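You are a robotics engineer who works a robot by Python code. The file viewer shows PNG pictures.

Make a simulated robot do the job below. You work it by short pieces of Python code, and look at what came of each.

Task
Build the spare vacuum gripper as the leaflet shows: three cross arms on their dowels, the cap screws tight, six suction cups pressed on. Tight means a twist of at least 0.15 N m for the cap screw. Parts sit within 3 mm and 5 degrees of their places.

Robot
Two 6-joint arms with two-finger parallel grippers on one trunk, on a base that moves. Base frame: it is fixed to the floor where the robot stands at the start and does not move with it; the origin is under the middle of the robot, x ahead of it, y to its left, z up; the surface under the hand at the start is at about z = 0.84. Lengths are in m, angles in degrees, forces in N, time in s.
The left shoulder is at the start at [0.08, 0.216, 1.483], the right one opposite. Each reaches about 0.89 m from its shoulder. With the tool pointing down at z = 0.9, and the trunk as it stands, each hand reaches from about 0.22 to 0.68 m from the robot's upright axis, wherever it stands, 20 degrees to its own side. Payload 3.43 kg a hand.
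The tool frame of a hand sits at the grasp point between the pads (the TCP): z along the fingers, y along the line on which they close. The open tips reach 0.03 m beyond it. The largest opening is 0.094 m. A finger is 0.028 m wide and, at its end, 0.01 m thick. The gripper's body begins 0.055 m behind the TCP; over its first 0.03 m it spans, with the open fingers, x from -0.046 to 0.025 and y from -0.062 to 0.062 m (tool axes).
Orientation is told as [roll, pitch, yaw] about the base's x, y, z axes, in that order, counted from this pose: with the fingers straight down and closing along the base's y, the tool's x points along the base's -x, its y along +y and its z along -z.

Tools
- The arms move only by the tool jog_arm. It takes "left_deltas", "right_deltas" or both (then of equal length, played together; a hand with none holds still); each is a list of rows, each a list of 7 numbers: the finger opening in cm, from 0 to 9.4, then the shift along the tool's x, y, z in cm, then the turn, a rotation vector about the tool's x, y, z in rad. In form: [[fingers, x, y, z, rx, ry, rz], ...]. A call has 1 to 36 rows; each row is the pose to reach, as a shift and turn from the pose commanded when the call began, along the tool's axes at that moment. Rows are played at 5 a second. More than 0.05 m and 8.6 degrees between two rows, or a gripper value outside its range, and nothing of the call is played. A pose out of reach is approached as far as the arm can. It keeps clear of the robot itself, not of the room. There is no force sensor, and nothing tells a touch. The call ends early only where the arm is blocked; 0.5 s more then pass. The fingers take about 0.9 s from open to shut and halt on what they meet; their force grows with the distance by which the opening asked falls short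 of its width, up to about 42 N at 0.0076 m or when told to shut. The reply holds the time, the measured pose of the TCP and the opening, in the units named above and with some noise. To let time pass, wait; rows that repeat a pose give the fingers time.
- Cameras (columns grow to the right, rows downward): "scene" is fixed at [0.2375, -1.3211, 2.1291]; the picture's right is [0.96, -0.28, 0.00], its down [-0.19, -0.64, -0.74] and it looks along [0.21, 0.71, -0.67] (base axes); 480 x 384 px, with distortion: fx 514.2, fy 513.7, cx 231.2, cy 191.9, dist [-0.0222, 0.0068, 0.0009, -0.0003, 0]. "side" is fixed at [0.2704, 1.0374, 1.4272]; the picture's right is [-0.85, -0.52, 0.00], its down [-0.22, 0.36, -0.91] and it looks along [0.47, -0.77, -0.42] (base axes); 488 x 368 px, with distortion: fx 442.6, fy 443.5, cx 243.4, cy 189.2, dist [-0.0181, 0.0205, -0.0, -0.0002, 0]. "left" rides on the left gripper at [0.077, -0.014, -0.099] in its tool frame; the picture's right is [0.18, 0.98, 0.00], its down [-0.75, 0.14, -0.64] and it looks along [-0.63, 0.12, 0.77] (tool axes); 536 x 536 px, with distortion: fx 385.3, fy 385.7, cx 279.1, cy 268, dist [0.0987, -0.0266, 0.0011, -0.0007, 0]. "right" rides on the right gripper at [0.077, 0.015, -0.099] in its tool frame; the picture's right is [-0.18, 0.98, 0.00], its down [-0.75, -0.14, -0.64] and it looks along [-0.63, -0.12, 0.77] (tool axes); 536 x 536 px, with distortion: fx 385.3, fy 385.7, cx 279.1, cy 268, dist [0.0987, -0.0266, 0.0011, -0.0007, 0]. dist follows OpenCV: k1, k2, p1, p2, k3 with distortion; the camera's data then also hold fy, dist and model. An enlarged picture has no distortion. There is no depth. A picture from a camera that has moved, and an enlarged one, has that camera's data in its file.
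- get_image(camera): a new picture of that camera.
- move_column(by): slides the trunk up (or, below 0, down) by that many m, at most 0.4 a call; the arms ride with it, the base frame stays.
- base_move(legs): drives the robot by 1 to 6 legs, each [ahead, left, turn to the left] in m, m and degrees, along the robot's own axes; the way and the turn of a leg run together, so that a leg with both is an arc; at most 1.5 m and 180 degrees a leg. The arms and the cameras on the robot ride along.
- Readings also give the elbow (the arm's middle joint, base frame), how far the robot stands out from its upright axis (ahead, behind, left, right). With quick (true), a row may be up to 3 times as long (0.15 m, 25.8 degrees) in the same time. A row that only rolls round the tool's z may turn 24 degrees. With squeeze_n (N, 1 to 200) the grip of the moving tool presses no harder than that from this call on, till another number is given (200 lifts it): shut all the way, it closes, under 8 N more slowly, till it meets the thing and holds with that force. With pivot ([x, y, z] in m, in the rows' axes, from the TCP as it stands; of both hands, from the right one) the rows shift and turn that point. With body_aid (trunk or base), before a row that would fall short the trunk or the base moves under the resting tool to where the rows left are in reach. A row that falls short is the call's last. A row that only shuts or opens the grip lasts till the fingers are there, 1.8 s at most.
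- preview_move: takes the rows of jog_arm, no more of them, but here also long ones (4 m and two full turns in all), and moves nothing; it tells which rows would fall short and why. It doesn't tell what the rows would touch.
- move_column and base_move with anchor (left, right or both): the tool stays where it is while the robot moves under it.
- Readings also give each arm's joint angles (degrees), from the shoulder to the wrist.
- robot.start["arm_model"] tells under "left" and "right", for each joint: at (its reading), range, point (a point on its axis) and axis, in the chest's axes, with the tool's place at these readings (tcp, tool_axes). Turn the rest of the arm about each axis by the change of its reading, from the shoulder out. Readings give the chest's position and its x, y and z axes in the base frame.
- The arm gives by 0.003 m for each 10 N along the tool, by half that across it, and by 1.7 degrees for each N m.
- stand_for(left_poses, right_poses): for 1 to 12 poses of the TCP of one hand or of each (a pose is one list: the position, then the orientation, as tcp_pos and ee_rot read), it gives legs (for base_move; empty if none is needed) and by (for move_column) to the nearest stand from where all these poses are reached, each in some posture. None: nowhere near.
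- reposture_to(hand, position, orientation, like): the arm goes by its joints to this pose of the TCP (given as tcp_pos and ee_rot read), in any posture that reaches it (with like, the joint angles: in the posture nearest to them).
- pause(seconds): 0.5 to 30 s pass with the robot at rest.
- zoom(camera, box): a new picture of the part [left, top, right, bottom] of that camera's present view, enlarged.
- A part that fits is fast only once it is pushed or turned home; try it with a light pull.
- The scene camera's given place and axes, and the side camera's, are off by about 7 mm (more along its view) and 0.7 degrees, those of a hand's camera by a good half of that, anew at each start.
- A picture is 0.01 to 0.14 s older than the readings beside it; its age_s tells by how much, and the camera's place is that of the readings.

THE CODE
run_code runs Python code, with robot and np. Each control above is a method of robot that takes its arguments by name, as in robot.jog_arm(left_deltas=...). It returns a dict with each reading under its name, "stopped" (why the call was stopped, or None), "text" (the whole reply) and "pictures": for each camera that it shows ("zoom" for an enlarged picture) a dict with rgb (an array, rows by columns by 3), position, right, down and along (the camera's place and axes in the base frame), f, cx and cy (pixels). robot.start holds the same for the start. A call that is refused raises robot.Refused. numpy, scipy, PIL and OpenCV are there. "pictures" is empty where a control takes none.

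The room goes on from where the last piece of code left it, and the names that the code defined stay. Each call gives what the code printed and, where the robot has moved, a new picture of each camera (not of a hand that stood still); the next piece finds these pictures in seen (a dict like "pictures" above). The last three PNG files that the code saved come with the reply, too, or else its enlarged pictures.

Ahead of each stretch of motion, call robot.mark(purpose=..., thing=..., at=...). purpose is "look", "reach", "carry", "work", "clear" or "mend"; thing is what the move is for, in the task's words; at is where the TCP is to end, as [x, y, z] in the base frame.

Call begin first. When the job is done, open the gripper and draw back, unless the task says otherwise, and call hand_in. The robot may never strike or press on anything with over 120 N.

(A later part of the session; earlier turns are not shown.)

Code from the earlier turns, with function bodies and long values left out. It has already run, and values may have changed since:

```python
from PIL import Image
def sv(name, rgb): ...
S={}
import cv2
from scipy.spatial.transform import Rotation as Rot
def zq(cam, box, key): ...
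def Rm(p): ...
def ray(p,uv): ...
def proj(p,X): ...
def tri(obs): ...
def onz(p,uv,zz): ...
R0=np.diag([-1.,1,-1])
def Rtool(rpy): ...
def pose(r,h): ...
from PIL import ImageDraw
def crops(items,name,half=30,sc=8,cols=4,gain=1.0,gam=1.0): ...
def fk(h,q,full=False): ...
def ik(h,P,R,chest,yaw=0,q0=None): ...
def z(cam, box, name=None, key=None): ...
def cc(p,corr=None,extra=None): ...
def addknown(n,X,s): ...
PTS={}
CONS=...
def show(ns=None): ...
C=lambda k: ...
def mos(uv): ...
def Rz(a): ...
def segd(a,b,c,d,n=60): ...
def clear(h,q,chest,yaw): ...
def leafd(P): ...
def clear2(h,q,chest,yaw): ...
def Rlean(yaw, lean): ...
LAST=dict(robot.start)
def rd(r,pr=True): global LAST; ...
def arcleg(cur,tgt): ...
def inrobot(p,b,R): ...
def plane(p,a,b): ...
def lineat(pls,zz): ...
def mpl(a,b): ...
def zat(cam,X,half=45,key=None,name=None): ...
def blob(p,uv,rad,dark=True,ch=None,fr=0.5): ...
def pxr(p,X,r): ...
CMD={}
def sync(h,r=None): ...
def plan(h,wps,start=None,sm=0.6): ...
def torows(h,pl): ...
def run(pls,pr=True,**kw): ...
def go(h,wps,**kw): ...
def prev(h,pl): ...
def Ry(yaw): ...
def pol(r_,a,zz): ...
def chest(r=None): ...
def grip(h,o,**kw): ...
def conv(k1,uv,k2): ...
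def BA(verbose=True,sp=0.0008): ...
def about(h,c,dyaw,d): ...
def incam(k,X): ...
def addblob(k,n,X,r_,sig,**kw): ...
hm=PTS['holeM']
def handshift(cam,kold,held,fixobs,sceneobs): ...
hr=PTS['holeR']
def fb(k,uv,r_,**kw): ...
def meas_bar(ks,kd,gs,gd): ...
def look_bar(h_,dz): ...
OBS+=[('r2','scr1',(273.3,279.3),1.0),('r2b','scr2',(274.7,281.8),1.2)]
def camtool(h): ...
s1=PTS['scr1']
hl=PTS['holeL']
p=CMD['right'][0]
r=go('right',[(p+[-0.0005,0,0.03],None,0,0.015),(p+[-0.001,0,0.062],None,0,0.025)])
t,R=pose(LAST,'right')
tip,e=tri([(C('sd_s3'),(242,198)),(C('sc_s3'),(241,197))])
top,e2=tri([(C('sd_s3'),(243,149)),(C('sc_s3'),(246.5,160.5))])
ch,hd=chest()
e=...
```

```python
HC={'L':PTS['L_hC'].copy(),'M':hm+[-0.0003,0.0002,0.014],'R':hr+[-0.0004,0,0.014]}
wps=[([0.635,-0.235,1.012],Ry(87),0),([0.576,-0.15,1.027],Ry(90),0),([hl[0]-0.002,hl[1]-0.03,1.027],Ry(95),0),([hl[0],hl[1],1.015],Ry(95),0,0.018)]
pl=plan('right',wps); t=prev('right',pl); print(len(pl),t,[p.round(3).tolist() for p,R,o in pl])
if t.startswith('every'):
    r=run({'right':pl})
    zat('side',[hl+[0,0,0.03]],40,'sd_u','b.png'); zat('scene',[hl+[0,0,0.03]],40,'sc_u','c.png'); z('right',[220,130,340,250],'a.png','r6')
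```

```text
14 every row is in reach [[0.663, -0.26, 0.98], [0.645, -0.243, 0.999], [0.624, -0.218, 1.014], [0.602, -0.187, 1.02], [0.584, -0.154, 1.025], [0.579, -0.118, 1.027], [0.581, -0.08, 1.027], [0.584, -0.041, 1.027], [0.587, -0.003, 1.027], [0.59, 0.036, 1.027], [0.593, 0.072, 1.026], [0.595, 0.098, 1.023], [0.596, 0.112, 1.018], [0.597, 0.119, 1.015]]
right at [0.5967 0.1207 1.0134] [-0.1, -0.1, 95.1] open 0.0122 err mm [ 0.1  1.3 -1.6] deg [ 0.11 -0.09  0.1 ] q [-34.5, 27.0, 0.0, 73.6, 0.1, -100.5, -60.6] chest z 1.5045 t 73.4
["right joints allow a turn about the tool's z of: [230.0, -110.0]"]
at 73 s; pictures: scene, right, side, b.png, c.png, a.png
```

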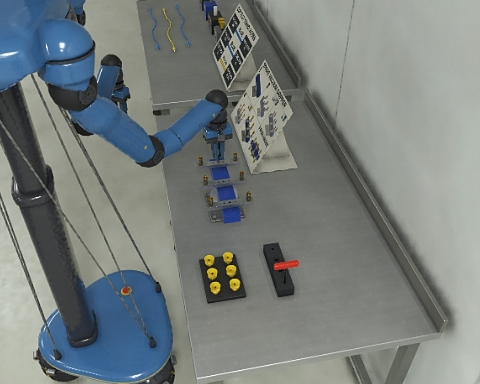

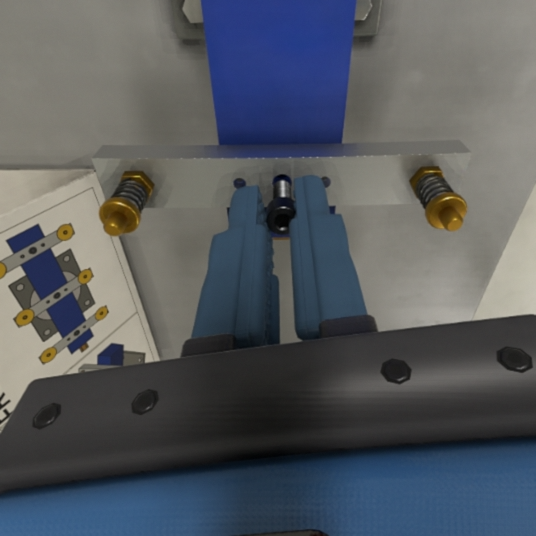

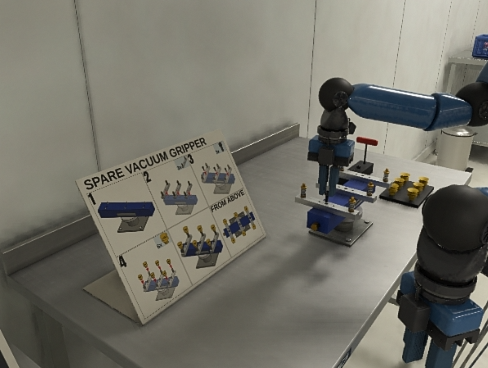

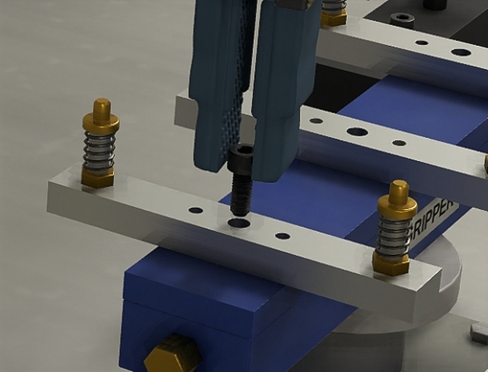

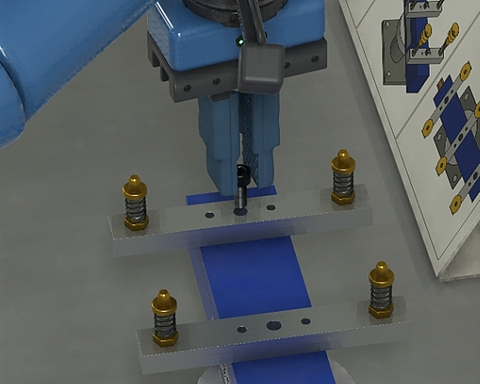

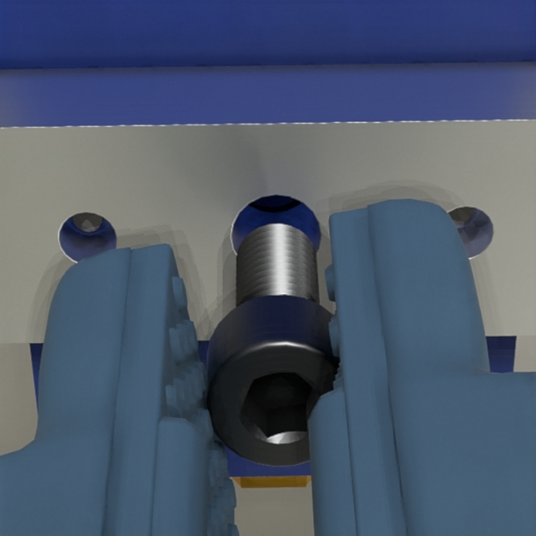

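```python
def circ(c,r_,n=48): a=np.linspace(0,2*np.pi,n); return np.array(c)+r_*np.stack([np.cos(a),np.sin(a),0*a],1)
def overlay(items,name,half=30,sc=8,cols=3,gam=0.6):
    """items: (picture key, centre world point, [polylines in the world])"""
    W=int(2*half*sc); n=len(items); im=Image.new('RGB',(W*min(cols,n),W*((n+cols-1)//cols)))
    for i,it in enumerate(items):
        k,X,ls=it[:3]; s_=it[3] if len(it)>3 else sc; p=C(k); u,v=proj(p,X)[0]
        Mx=np.array([[s_,0,W/2-s_*u],[0,s_,W/2-s_*v]],float); c=cv2.warpAffine(np.asarray(p['rgb']).astype(np.float32),Mx,(W,W),flags=cv2.INTER_CUBIC)
        ci=Image.fromarray((255*(np.clip(c,0,255)/255)**gam).astype(np.uint8)); d=ImageDraw.Draw(ci)
        for j,l in enumerate(ls):
            q=(proj(p,l)-[u,v])*s_+W/2; d.line([tuple(x) for x in q],fill=[(255,0,0),(0,255,0),(255,255,0),(0,255,255),(255,0,255)][j%5])
        im.paste(ci,((i%cols)*W,(i//cols)*W))
    im.save(name)
OBS+=[('r6','L_hN',(466,232),1.5),('r6','L_hF',(87.5,238),1.0),('r6','L_hC',(276,235),1.5)]
PTS['blk1']=np.r_[PTS['scr1'][:2],0.8756]; OBS+=[('r5','blk1',(262,78),1.0),('sc_s3','blk1',tuple(fb('sc_s3',(238.5,252),7)),0.5)]
CONS.append(lambda P:(P('blk1')-P('scr1'))[:2]/3e-4)
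BA(); print(S['r6']['extra'],S['r5']['extra'],PTS['blk1'])
tip=np.r_[PTS['L_hC'][:2],0.9615]
ls=[circ(PTS['L_hC'],0.0043),circ(tip,0.003),circ(tip+[0,0,0.001],0.004),circ(tip+[0,0,0.028],0.0065)]
overlay([('sd_u',tip+[0,0,0.008],ls,5),('sc_u',tip+[0,0,0.008],ls,7),('r6',tip+[0,0,0.012],ls,1.5)],'a.png')
```

```text
cost 28.7 n 219
scene [-4.9 -0.3  8.4] [ 0.27 -0.33  0.  ] sd [2.6 2.4 2.8] [0.08 0.09 0.08]
side [ 4.4  0.7 -0.9] [ 0.5  -0.1  -0.29] sd [1.5 1.4 1.6] [0.08 0.07 0.07]
left [ 1.3 -2.5 -2.1] [0.   0.12 0.09] sd [0.7 0.8 0.7] [0.15 0.13 0.09]
right [-1.4 -0.9 -3.9] [-0.09  0.09  0.31] sd [1.  1.1 0.8] [0.23 0.22 0.17]
[ 0.0001 -0.001  -0.      0.0004  0.      0.0001] [-0.0007 -0.0009 -0.0003  0.0005 -0.0003 -0.0001] [ 0.6736 -0.2682  0.8757]
at 73 s; pictures: a.png
```

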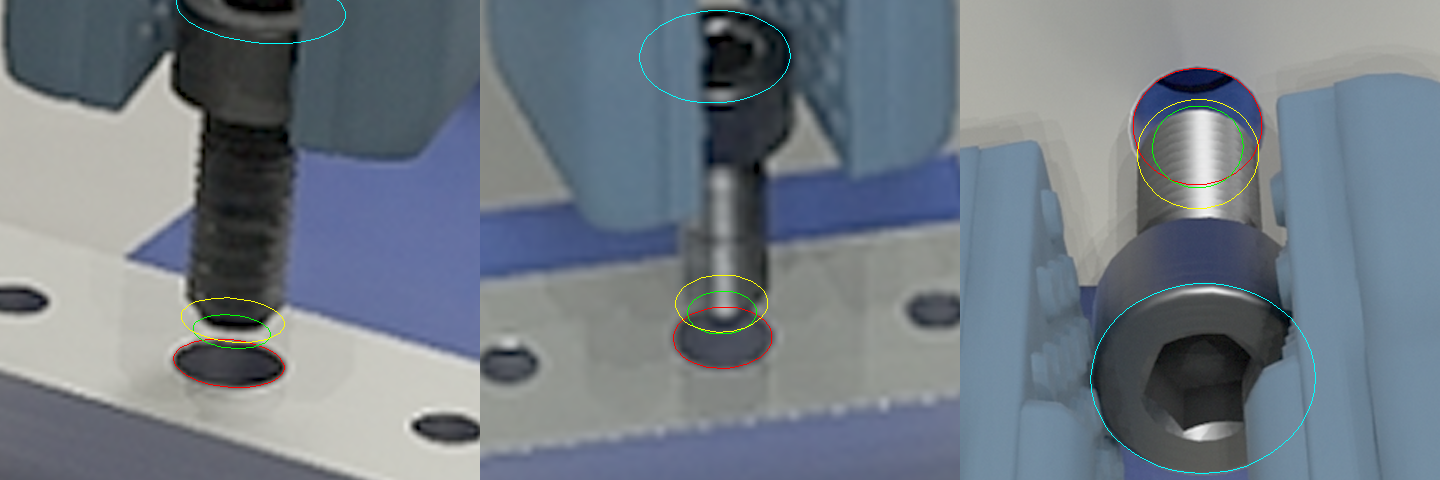

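```python
p=CMD['right'][0]
r=go('right',[(p+[0.0002,0,-0.008],None,0,0.004),(p+[0.0002,0,-0.0205],None,0,0.006)])
zat('side',[hl+[0,0,0.03]],40,'sd_u','b.png'); zat('scene',[hl+[0,0,0.03]],40,'sc_u'); z('right',[220,130,340,250],None,'r7')
def ovhead(c,hz,name='a.png',rk=None):
    c=np.array(c); ls=[circ(c,0.0043),circ(c+[0,0,hz],0.0065),circ(c+[0,0,hz+0.008],0.0065)]
    overlay([('sd_u',c+[0,0,0.008],ls,5),('sc_u',c+[0,0,0.008],ls,7)]+([(rk,c+[0,0,0.008],ls,1.5)] if rk else []),name)
ovhead(PTS['L_hC'],0.004,rk='r7')
```

```text
right at [0.5969 0.1186 0.9958] [-0.1, -0.1, 95.1] open 0.0122 err mm [ 0.1 -0.8  1.3] deg [ 0.11 -0.09  0.1 ] q [-34.5, 26.8, 0.0, 70.5, 0.1, -97.3, -60.6] chest z 1.5045 t 74.7
["right joints allow a turn about the tool's z of: [230.0, -110.0]"]
at 75 s; pictures: scene, right, side, b.png, a.png
```

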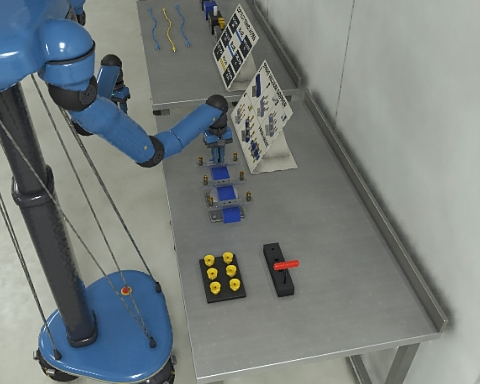

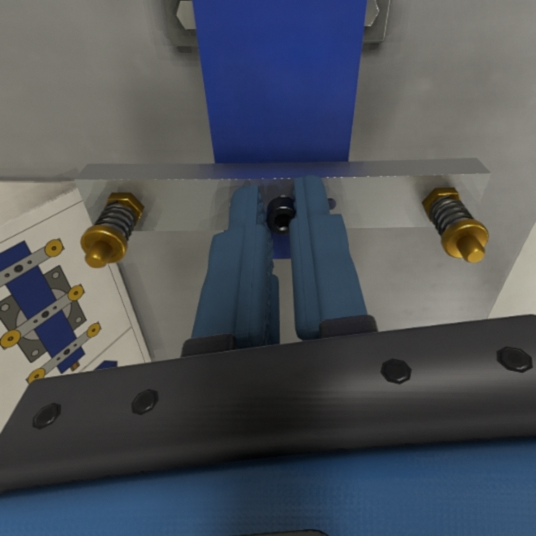

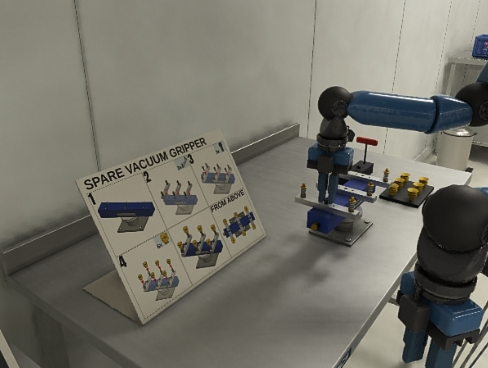

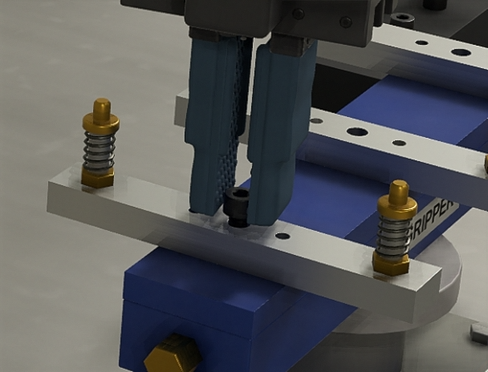

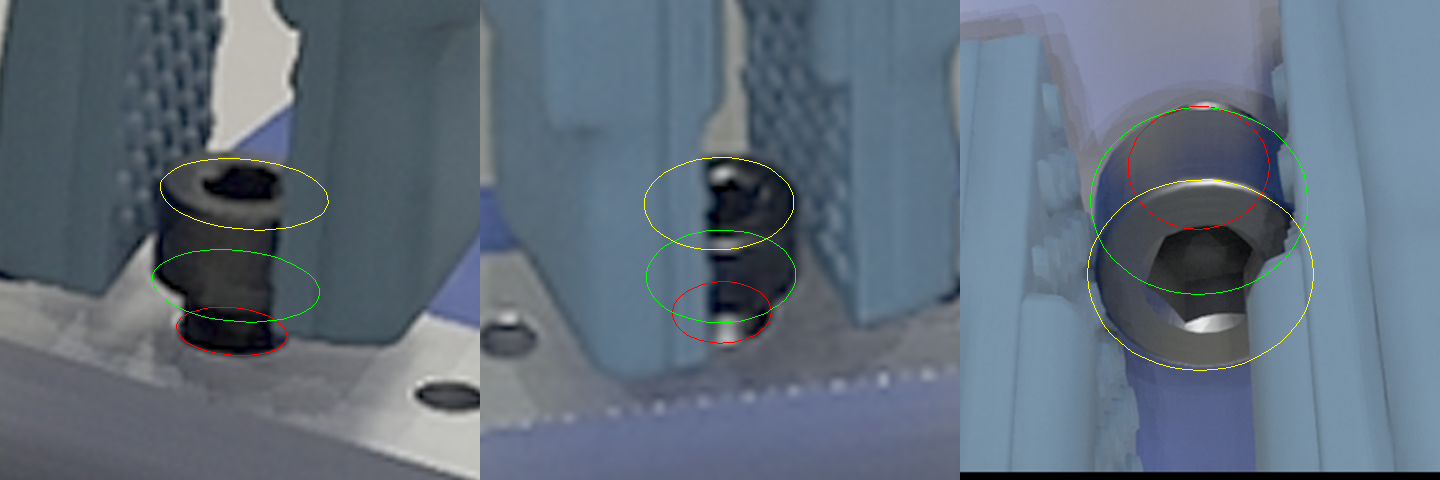

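```python
def spin(h,deg,o=None,step=22.0,o0=None):
    """pure roll rows; deg>0 is clockwise seen from above"""
    p,R,oc=CMD[h]; o=oc if o is None else o
    n=max(1,int(np.ceil(abs(deg)/step+0.9))); w=np.ones(n)
    if n>2: w[0]=w[-1]=0.55
    a=np.cumsum(w)/w.sum()*deg
    return [(p,R@Rot.from_euler('z',x,degrees=True).as_matrix(),o) for x in a]
def yawof(R): M_=R@R0.T; return np.degrees(np.arctan2(M_[1,0],M_[0,0]))
robot.mark(purpose='work',thing='cap screw',at=[hl[0],hl[1],0.991])
pl=spin('right',220); print(prev('right',pl))
r=run({'right':pl})
zat('side',[hl+[0,0,0.03]],40,'sd_u','b.png'); zat('scene',[hl+[0,0,0.03]],40,'sc_u'); z('right',[220,130,340,250],None,'r8')
ovhead(PTS['L_hC'],0.004,rk='r8')
```

```text
right hand would fall short: row 9, 10, 11 (row 9: joint 6 at its end (1 is at the shoulder); short by 0.002 m and 62.0 degrees; another posture of the arm reaches the last pose; with body_aid the robot looks for a place from which the rows are in reach)
right at [0.5971 0.1196 0.9956] [0.0, 0.0, -124.9] open 0.0122 err mm [0.3 0.2 1.1] deg [0.  0.  0.1] q [-34.6, 27.0, 0.0, 70.2, 0.0, -97.1, 159.6] chest z 1.5035 t 77.3
["right joints allow a turn about the tool's z of: [10.0, -330.0]"]
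at 77 s; pictures: scene, right, side, b.png, a.png
```

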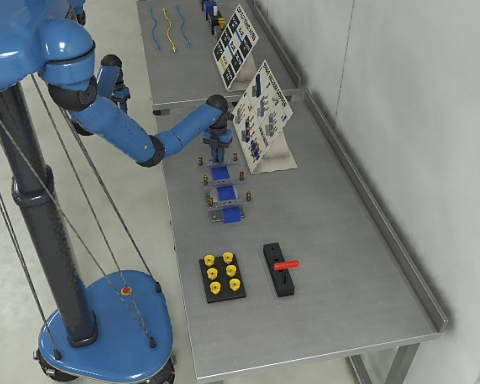

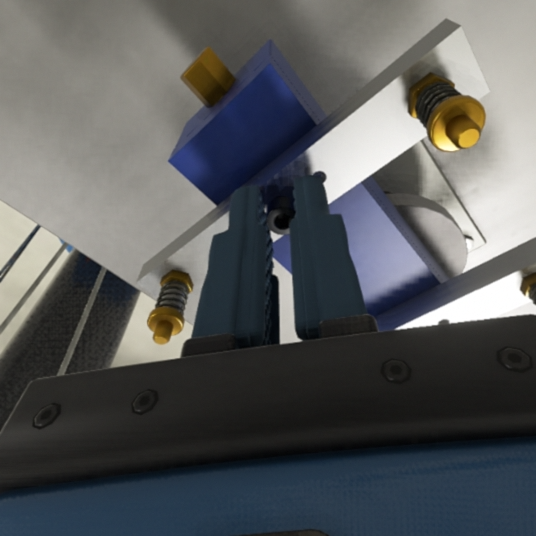

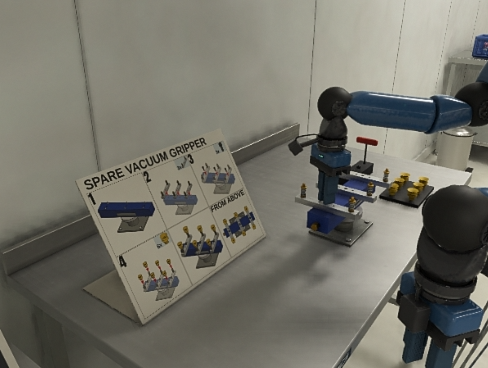

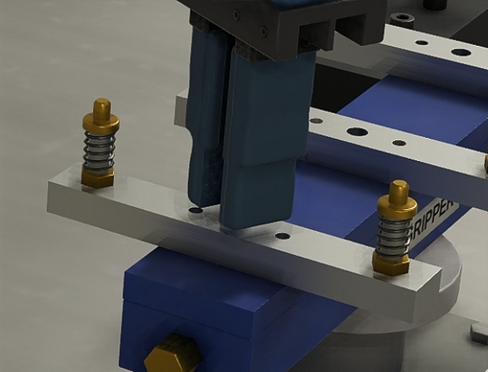

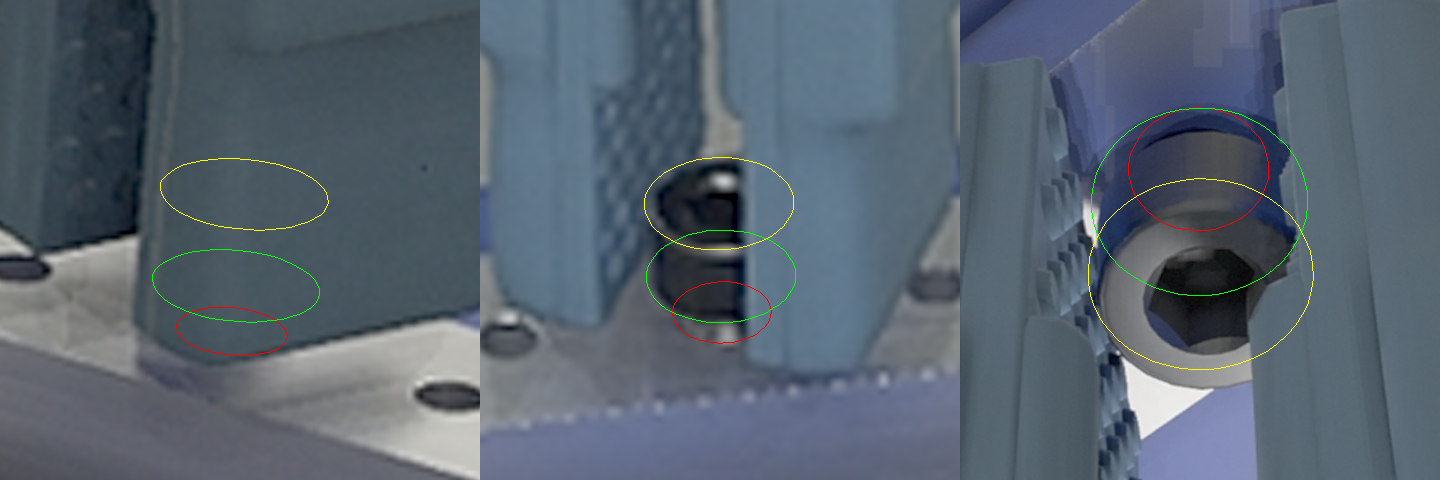

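```python
def rollrows(seq):
    """seq: (opening cm, down cm, roll deg) relative to the present command"""
    return [[float(o),0.0,0.0,float(dz),0.0,0.0,float(np.radians(a))] for o,dz,a in seq]
def ramp(deg,step=23.5):
    n=max(1,int(np.ceil(abs(deg)/step+0.6))); w=np.ones(n)
    if n>2: w[0]=w[-1]=0.7
    return np.cumsum(w)/w.sum()*deg
def doroll(seq,h='right',**kw):
    p,R,o=CMD[h]; r=robot.jog_arm(**{h+'_deltas':rollrows(seq)},**kw); rd(r,False)
    if r['stopped']: print('STOPPED',r['stopped']); sync(h); CMD[h][2]=seq[-1][0]
    else: CMD[h]=[p+R[:,2]*seq[-1][1]/100,R@Rot.from_euler('z',seq[-1][2],degrees=True).as_matrix(),seq[-1][0]]
    t,Rr=pose(r,h); print('t',r['clock'],'at',t,'yaw',r[h+'_ee_rot'],'open',r[h+'_opening'],'err',((t-CMD[h][0])*1000).round(1),'lag deg',np.degrees(Rot.from_matrix(Rr@CMD[h][1].T).as_rotvec()).round(2),'q7',r[h+'_joint angles'][6])
    return r
def stroke(back,fwd,down=0.0):
    seq=[(2.1,0,0)]
    if down>0: seq.append((2.1,down*100,-6)); seq+=[(2.1,down*100,-6-a) for a in ramp(back-6)]
    else: seq+=[(2.1,0,-a) for a in ramp(back)]
    seq.append((0,down*100,-back)); seq+=[(0,down*100,-back+a) for a in ramp(fwd)]
    return doroll(seq)
def lookhead(c,hz,name='a.png',rk='rh'):
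    zat('side',[c+[0,0,0.016]],40,'sd_u'); zat('scene',[c+[0,0,0.016]],40,'sc_u'); z('right',[220,150,340,270],None,rk); ovhead(c,hz,name,rk)
r=stroke(325,325); lookhead(PTS['L_hC'],0.003,'a.png')
r=stroke(325,325,0.0011); lookhead(PTS['L_hC'],0.002,'b.png')
```

```text
t 85.3 at [0.5958 0.12   0.9923] yaw [-0.3, -0.1, -124.8] open 0.0115 err [-1.   0.6 -2.2] lag deg [0.09 0.3  0.2 ] q7 159.4
t 94.1 at [0.5957 0.1198 0.992 ] yaw [0.1, -0.2, -124.9] open 0.0119 err [-1.1  0.4 -1.4] lag deg [-0.22  0.03  0.1 ] q7 159.7
at 94 s; pictures: scene, side, a.png, b.png
```

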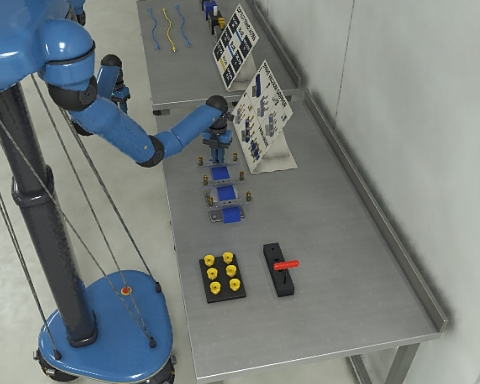

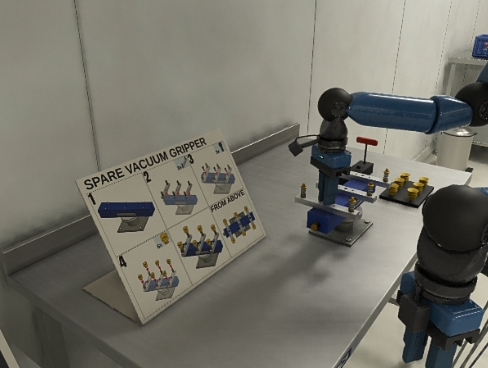

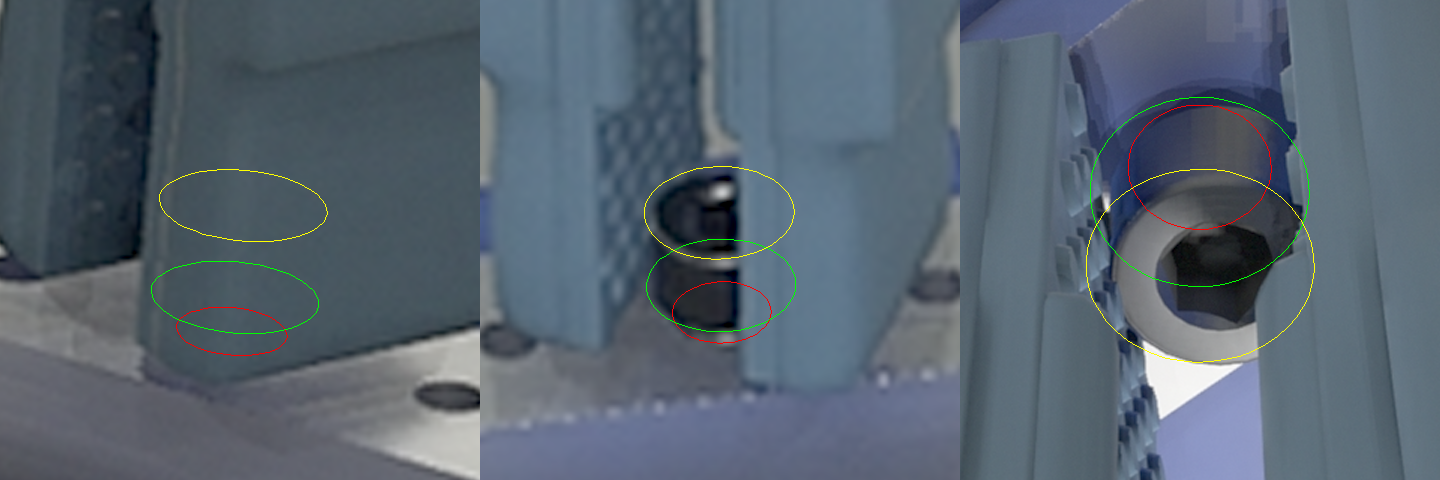

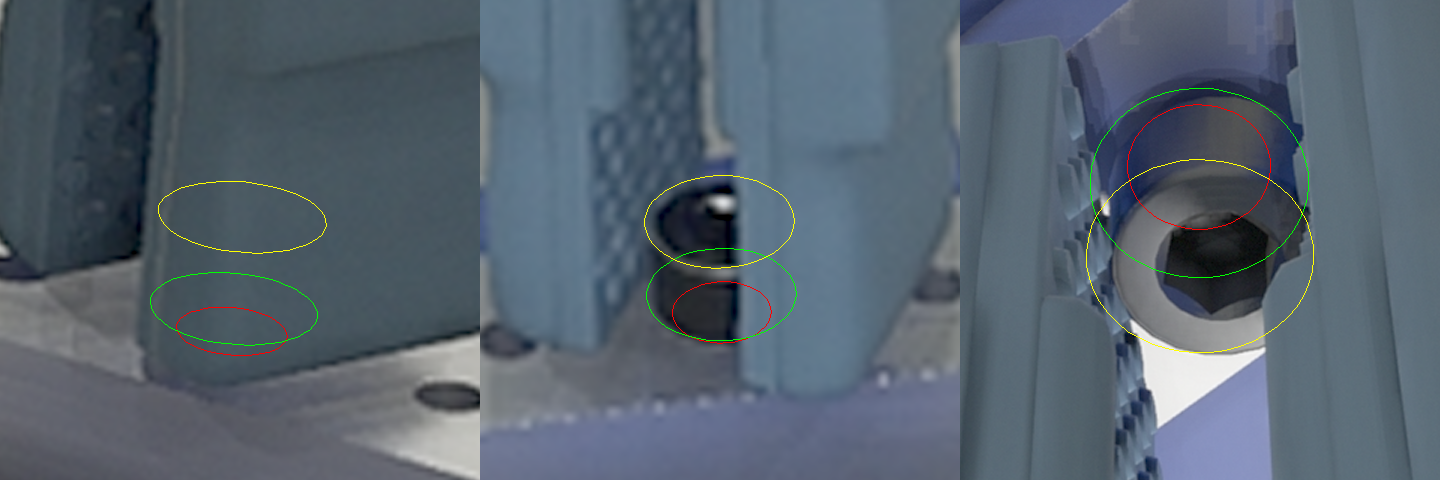

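```python
r=stroke(325,325,0.0011); lookhead(PTS['L_hC'],0.001,'a.png')
r=stroke(325,325,0.0006); lookhead(PTS['L_hC'],0.0,'b.png')
print(r['text'])
```

```text
t 102.4 at [0.5967 0.119  0.992 ] yaw [0.1, 0.2, -125.1] open 0.0119 err [-0.1 -0.4 -0.3] lag deg [ 0.11 -0.2  -0.1 ] q7 159.6
t 110.6 at [0.5968 0.119  0.9923] yaw [0.0, 0.1, -124.0] open 0.0106 err [ 0.  -0.4  0.6] lag deg [ 0.08 -0.06  1.  ] q7 158.8
clock: 110.6
left_tcp_pos: [0.2892, 0.53, 0.9871]
left_ee_rot: [-0.2, -0.1, 49.7]
left_opening: 0.032
left_joint angles: [66.5, -8.5, 0.0, 114.8, 0.2, -106.3, -16.7]
left_elbow: [0.1638, 0.2424, 1.1387]
right_tcp_pos: [0.5968, 0.119, 0.9923]
right_ee_rot: [0.0, 0.1, -124.0]
right_opening: 0.0106
right_joint angles: [-34.5, 26.8, 0.0, 70.0, 0.1, -96.6, 158.8]
right_elbow: [0.3332, -0.0619, 1.1957]
right joints allow a turn about the tool's z of: [10.0, -330.0]
trunk travel left (down, up): [-0.835, 0.005]
robot x, y, heading: [0.091, 0.04, 0.2]
stands out: [0.586, 0.353, 0.539, 0.353]
chest position: [0.0919, 0.0407, 1.5039]
chest axes: [[1.0, 0.0015, -0.0002], [-0.0015, 1.0, -0.0001], [0.0002, 0.0001, 1.0]]
at 111 s; pictures: scene, side, a.png, b.png
```

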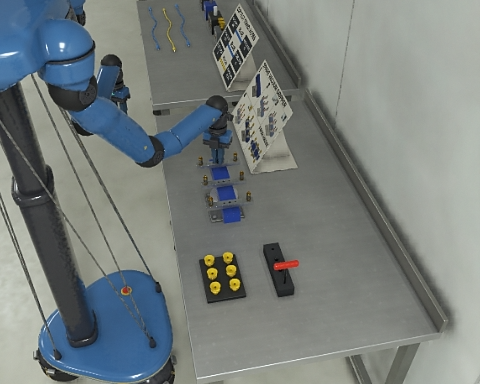

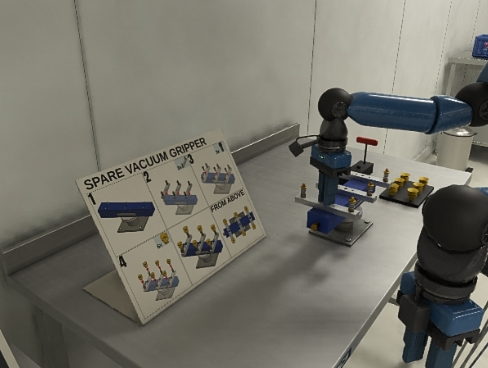

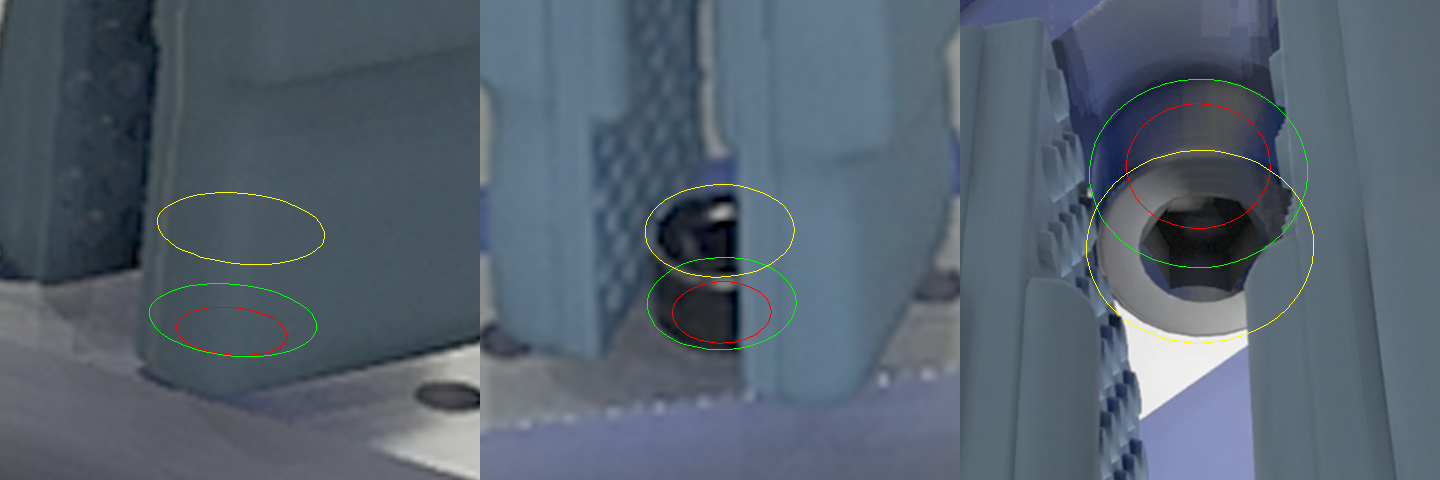

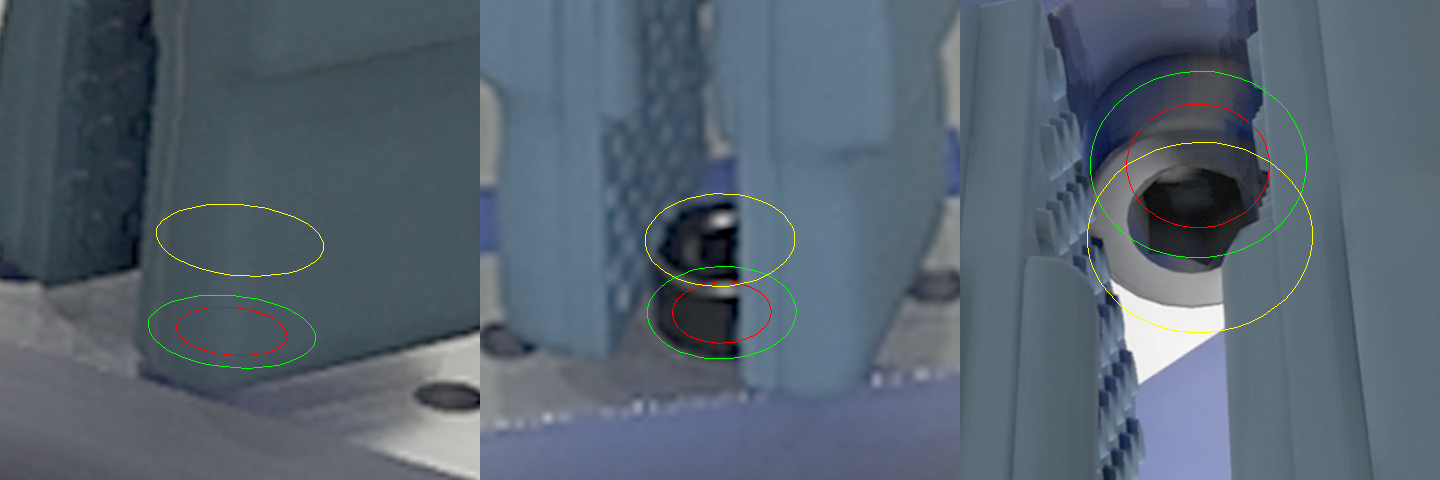

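```python
s2=PTS['scr2']; p,R,_=CMD['right']
robot.mark(purpose='clear',thing='cap screw',at=(p+[0,0,0.025]).tolist())
r=grip('right',2.4)
robot.mark(purpose='reach',thing='second cap screw',at=[s2[0],s2[1],0.907])
wps=[(p+[0,-0.003,0.024],Ry(-118),2.4,0.02),([0.578,-0.13,1.018],Ry(-62),2.4),([0.64,-0.265,0.985],Ry(-22),2.4),([s2[0],s2[1],0.93],Ry(-5),2.4,0.025)]
pl=plan('right',wps); t=prev('right',pl); print(len(pl),t)
if t.startswith('every'):
    r=run({'right':pl})
    zat('right',[s2],60,'r9','b.png'); zat('side',[hl+[0,0,0.03]],40,'sd_u'); zat('scene',[hl+[0,0,0.03]],40,'sc_u'); ovhead(PTS['L_hC'],0.0)
    print(proj(C('r9'),s2))
```

```text
right at [0.5962 0.1188 0.9903] [-0.1, 0.1, -124.8] open 0.0235 err mm [-0.6 -0.6 -1.4] deg [0.14 0.02 0.2 ] q [-34.5, 26.7, 0.0, 69.9, 0.1, -96.5, 159.4] chest z 1.5039 t 111.9
["right joints allow a turn about the tool's z of: [10.0, -330.0]"]
19 every row is in reach
right at [ 0.6706 -0.3142  0.9299] [0.0, 0.3, -4.7] open 0.0235 err mm [ 0.7 -1.1 -0.1] deg [0.03 0.3  0.3 ] q [15.7, 28.5, 0.0, 56.0, 0.0, -84.8, -10.8] chest z 1.5039 t 116.1
["right joints allow a turn about the tool's z of: [180.0, -160.0]"]
[[269.0226 264.2547]]
at 116 s; pictures: scene, right, side, b.png, a.png
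```

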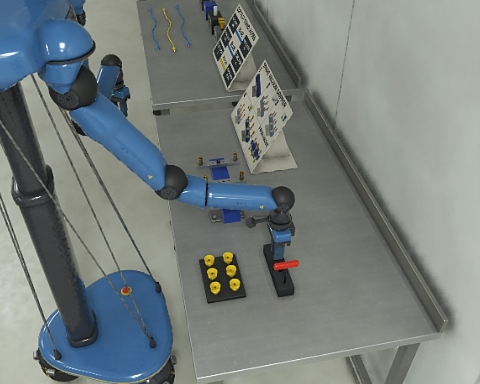

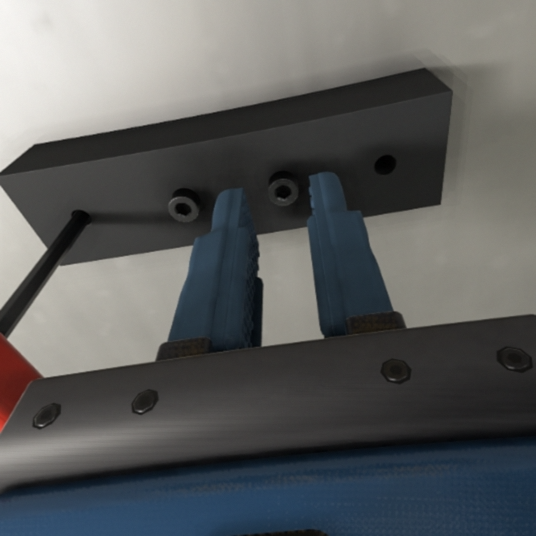

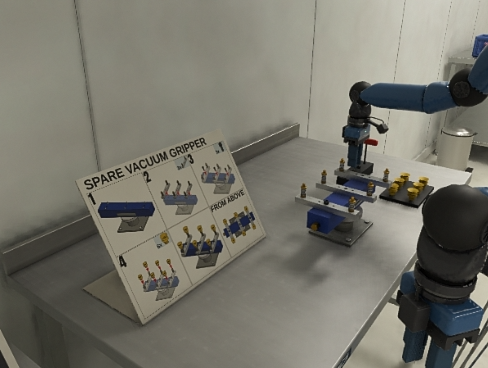

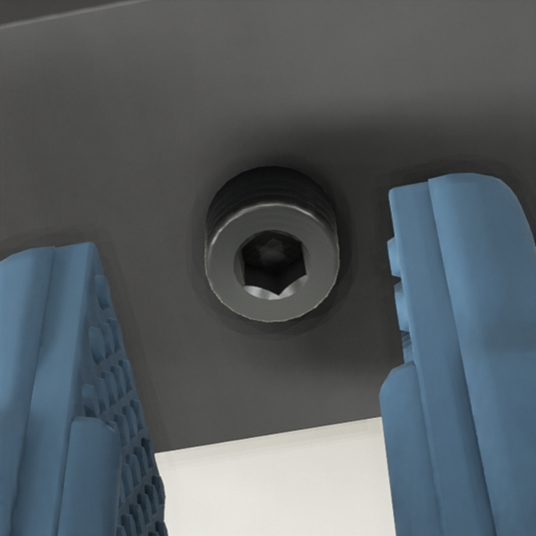

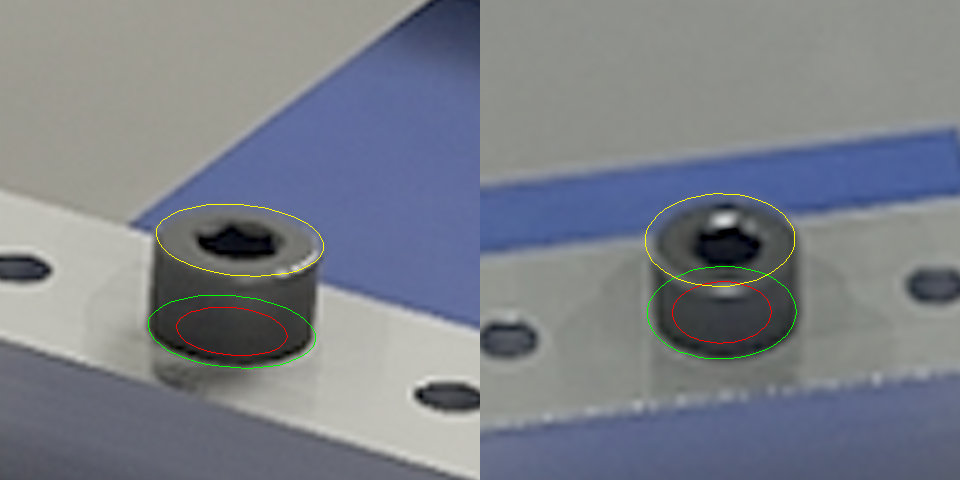

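```python
OBS.append(('r9','scr2',(272.5,264.5),1.0))
r=go('right',[([s2[0]-0.0005,s2[1]+0.0008,0.9068],None,2.2,0.014)])
r=grip('right',0); z('right',[220,170,340,290],'b.png','r10')
hM=HC['M']
robot.mark(purpose='carry',thing='second cap screw',at=[hM[0],hM[1],0.995])
p=CMD['right'][0]
wps=[(p+[0,0,0.032],None,0,0.016),([0.655,-0.285,0.985],Ry(12),0),([0.58,-0.17,1.027],Ry(50),0),([hM[0]-0.003,hM[1]-0.03,1.027],Ry(90),0),([hM[0],hM[1],1.0155],Ry(95),0,0.018)]
pl=plan('right',wps,sm=0.5); t=prev('right',pl); print(len(pl),t,[p.round(3).tolist() for p,R,o in pl])
def ovtip(c,tz,name='a.png',rk='rh'):
    c=np.array(c); zat('side',[c+[0,0,0.016]],40,'sd_u'); zat('scene',[c+[0,0,0.016]],40,'sc_u'); z('right',[220,130,340,250],None,rk)
    tip=np.r_[c[:2],tz]; ls=[circ(c,0.0043),circ(tip,0.0024),circ(tip+[0,0,0.0016],0.004),circ(tip+[0,0,0.028],0.0065)]
    overlay([('sd_u',tip+[0,0,0.008],ls,5),('sc_u',tip+[0,0,0.008],ls,7),(rk,tip+[0,0,0.012],ls,1.5)],name)
if t.startswith('every') and 0.010<r['right_opening']<0.014:
    r=run({'right':pl}); ovtip(hM,0.9635)
```

```text
right at [ 0.6711 -0.3124  0.907 ] [-0.2, 0.0, -4.8] open 0.0228 err mm [ 1.7 -0.1  0.2] deg [-0.2   0.02  0.2 ] q [15.6, 29.7, 0.0, 49.6, -0.1, -79.2, -10.7] chest z 1.5039 t 117.8
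["right joints allow a turn about the tool's z of: [180.0, -160.0]"]
right at [ 0.671  -0.3123  0.9073] [-0.2, 0.0, -4.8] open 0.0115 err mm [ 1.6 -0.   0.5] deg [-0.2   0.02  0.2 ] q [15.6, 29.6, 0.0, 49.8, -0.1, -79.3, -10.7] chest z 1.5039 t 118.8
["right joints allow a turn about the tool's z of: [180.0, -160.0]"]
18 every row is in reach [[0.669, -0.312, 0.913], [0.669, -0.312, 0.926], [0.667, -0.309, 0.943], [0.662, -0.298, 0.963], [0.654, -0.284, 0.981], [0.641, -0.264, 0.993], [0.626, -0.241, 1.001], [0.611, -0.218, 1.009], [0.596, -0.195, 1.018], [0.584, -0.171, 1.025], [0.581, -0.144, 1.027], [0.581, -0.116, 1.027], [0.582, -0.088, 1.027], [0.583, -0.059, 1.027], [0.584, -0.032, 1.027], [0.585, -0.01, 1.023], [0.586, 0.003, 1.018], [0.587, 0.01, 1.016]]
right at [0.5848 0.0116 1.0163] [0.1, 0.0, 94.9] open 0.0115 err mm [-2.2  1.6  0.8] deg [-0.01  0.1  -0.1 ] q [-24.0, 16.6, 0.0, 89.8, 0.0, -106.5, -70.9] chest z 1.5039 t 122.8
["right joints allow a turn about the tool's z of: [240.0, -100.0]"]
at 123 s; pictures: scene, right, side, b.png, a.png
```

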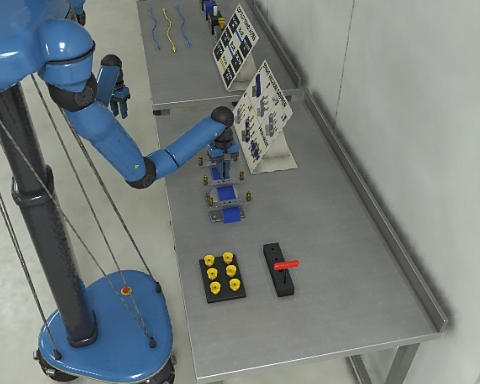

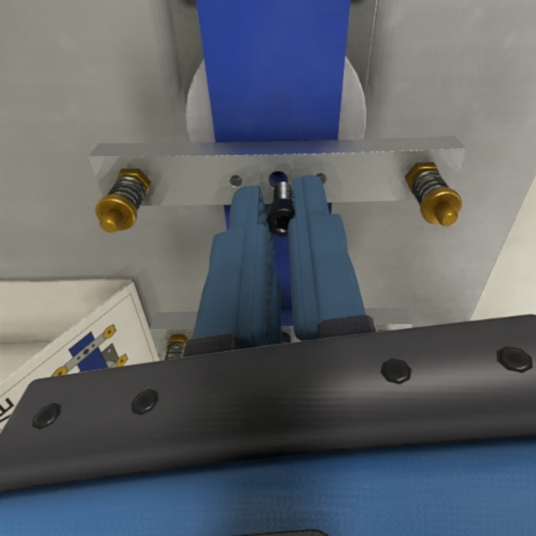

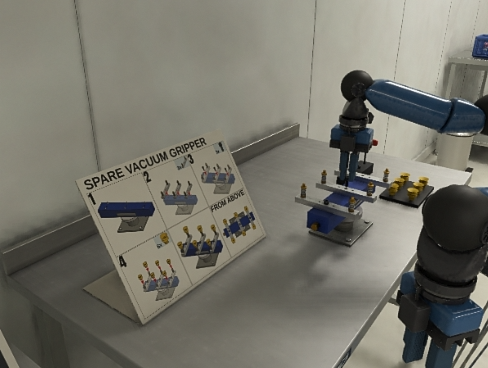

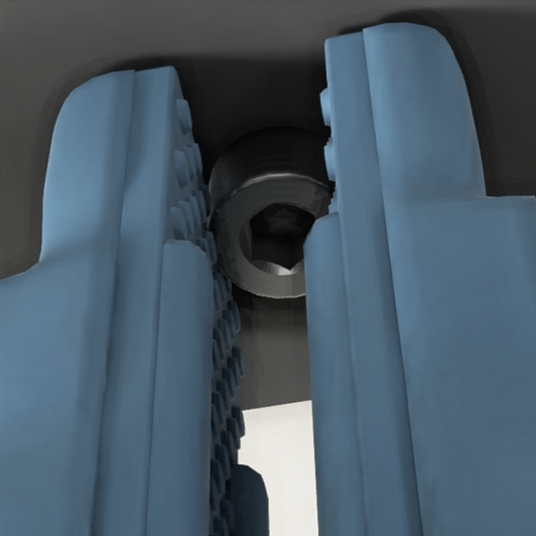

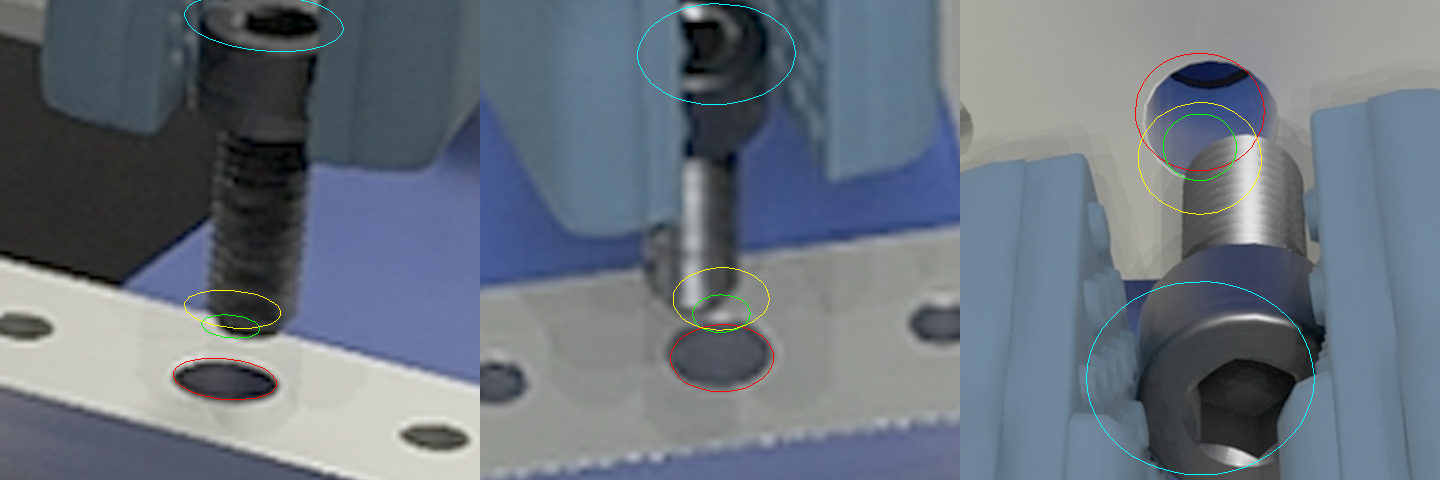

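```python
def off(X,dsd,dsc,ssd=5,ssc=7):
    a=proj(C('sd_u'),X)[0]+np.array(dsd)/ssd; b=proj(C('sc_u'),X)[0]+np.array(dsc)/ssc
    Y,e=tri([(C('sd_u'),a),(C('sc_u'),b)]); print('offset mm',((Y-X)*1000).round(2),e); return Y-X
d=off(np.r_[hM[:2],0.9635],(19,0),(-29,-13))
p,R,o=CMD['right']; c_=-d*[1,1,0]
r=run({'right':[(p+c_*0.7+[0,0,-0.001],R,0),(p+c_+[0,0,-0.003],R,0)]})
ovtip(hM,0.9610)
```

```text
offset mm [-2.09  1.26  0.94] [0.0001, 0.0001]
right at [0.587  0.009  1.0137] [0.1, 0.0, 94.8] open 0.0115 err mm [-2.1  0.2  1.2] deg [-0.01  0.1  -0.2 ] q [-23.6, 16.8, 0.0, 89.1, 0.0, -105.9, -71.2] chest z 1.5039 t 123.7
["right joints allow a turn about the tool's z of: [240.0, -100.0]"]
at 124 s; pictures: scene, side, a.png
```

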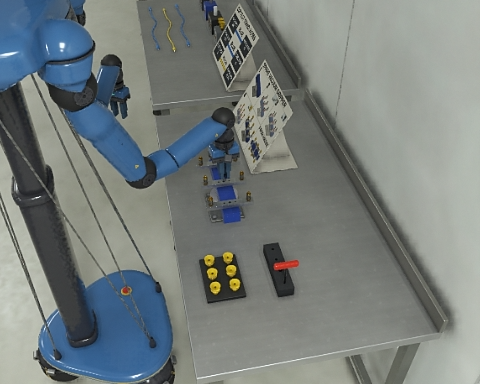

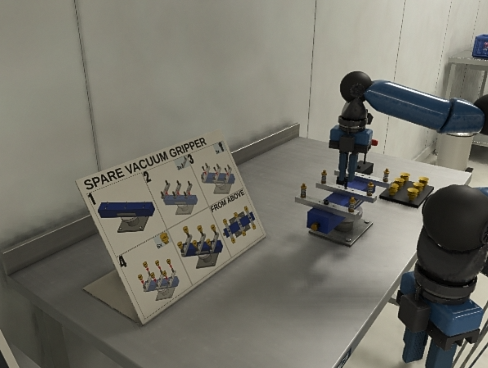

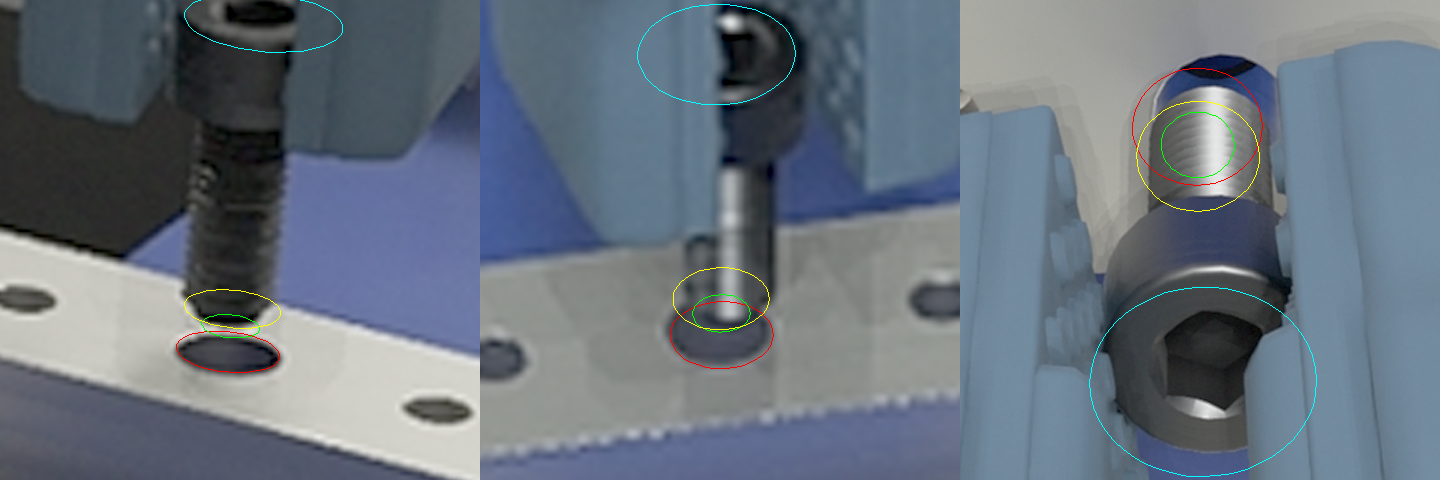

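```python
p=CMD['right'][0]
r=go('right',[(p+[-0.0004,0.0002,-0.006],None,0,0.004),(p+[-0.0004,0.0002,-0.0192],None,0,0.006)])
lookhead(hM,0.0047,'a.png')
if r['right_tcp_pos'][2]<0.9975:
    robot.mark(purpose='work',thing='second cap screw',at=[hM[0],hM[1],0.991])
    r=doroll([(0,0,a) for a in ramp(232)]); lookhead(hM,0.004,'b.png')
```

```text
right at [0.5876 0.0089 0.9954] [0.2, 0.0, 94.8] open 0.0115 err mm [-1.1 -0.1  2.1] deg [-0.02  0.2  -0.2 ] q [-23.6, 16.4, 0.0, 86.1, 0.1, -102.8, -71.2] chest z 1.5037 t 125.2
["right joints allow a turn about the tool's z of: [240.0, -100.0]"]
t 127.8 at [0.5884 0.0111 0.9944] yaw [-0.2, -0.1, -136.6] open 0.0115 err [-0.3  2.1  1.1] lag deg [0.08 0.21 0.4 ] q7 160.4
at 128 s; pictures: scene, right, side, a.png, b.png
```

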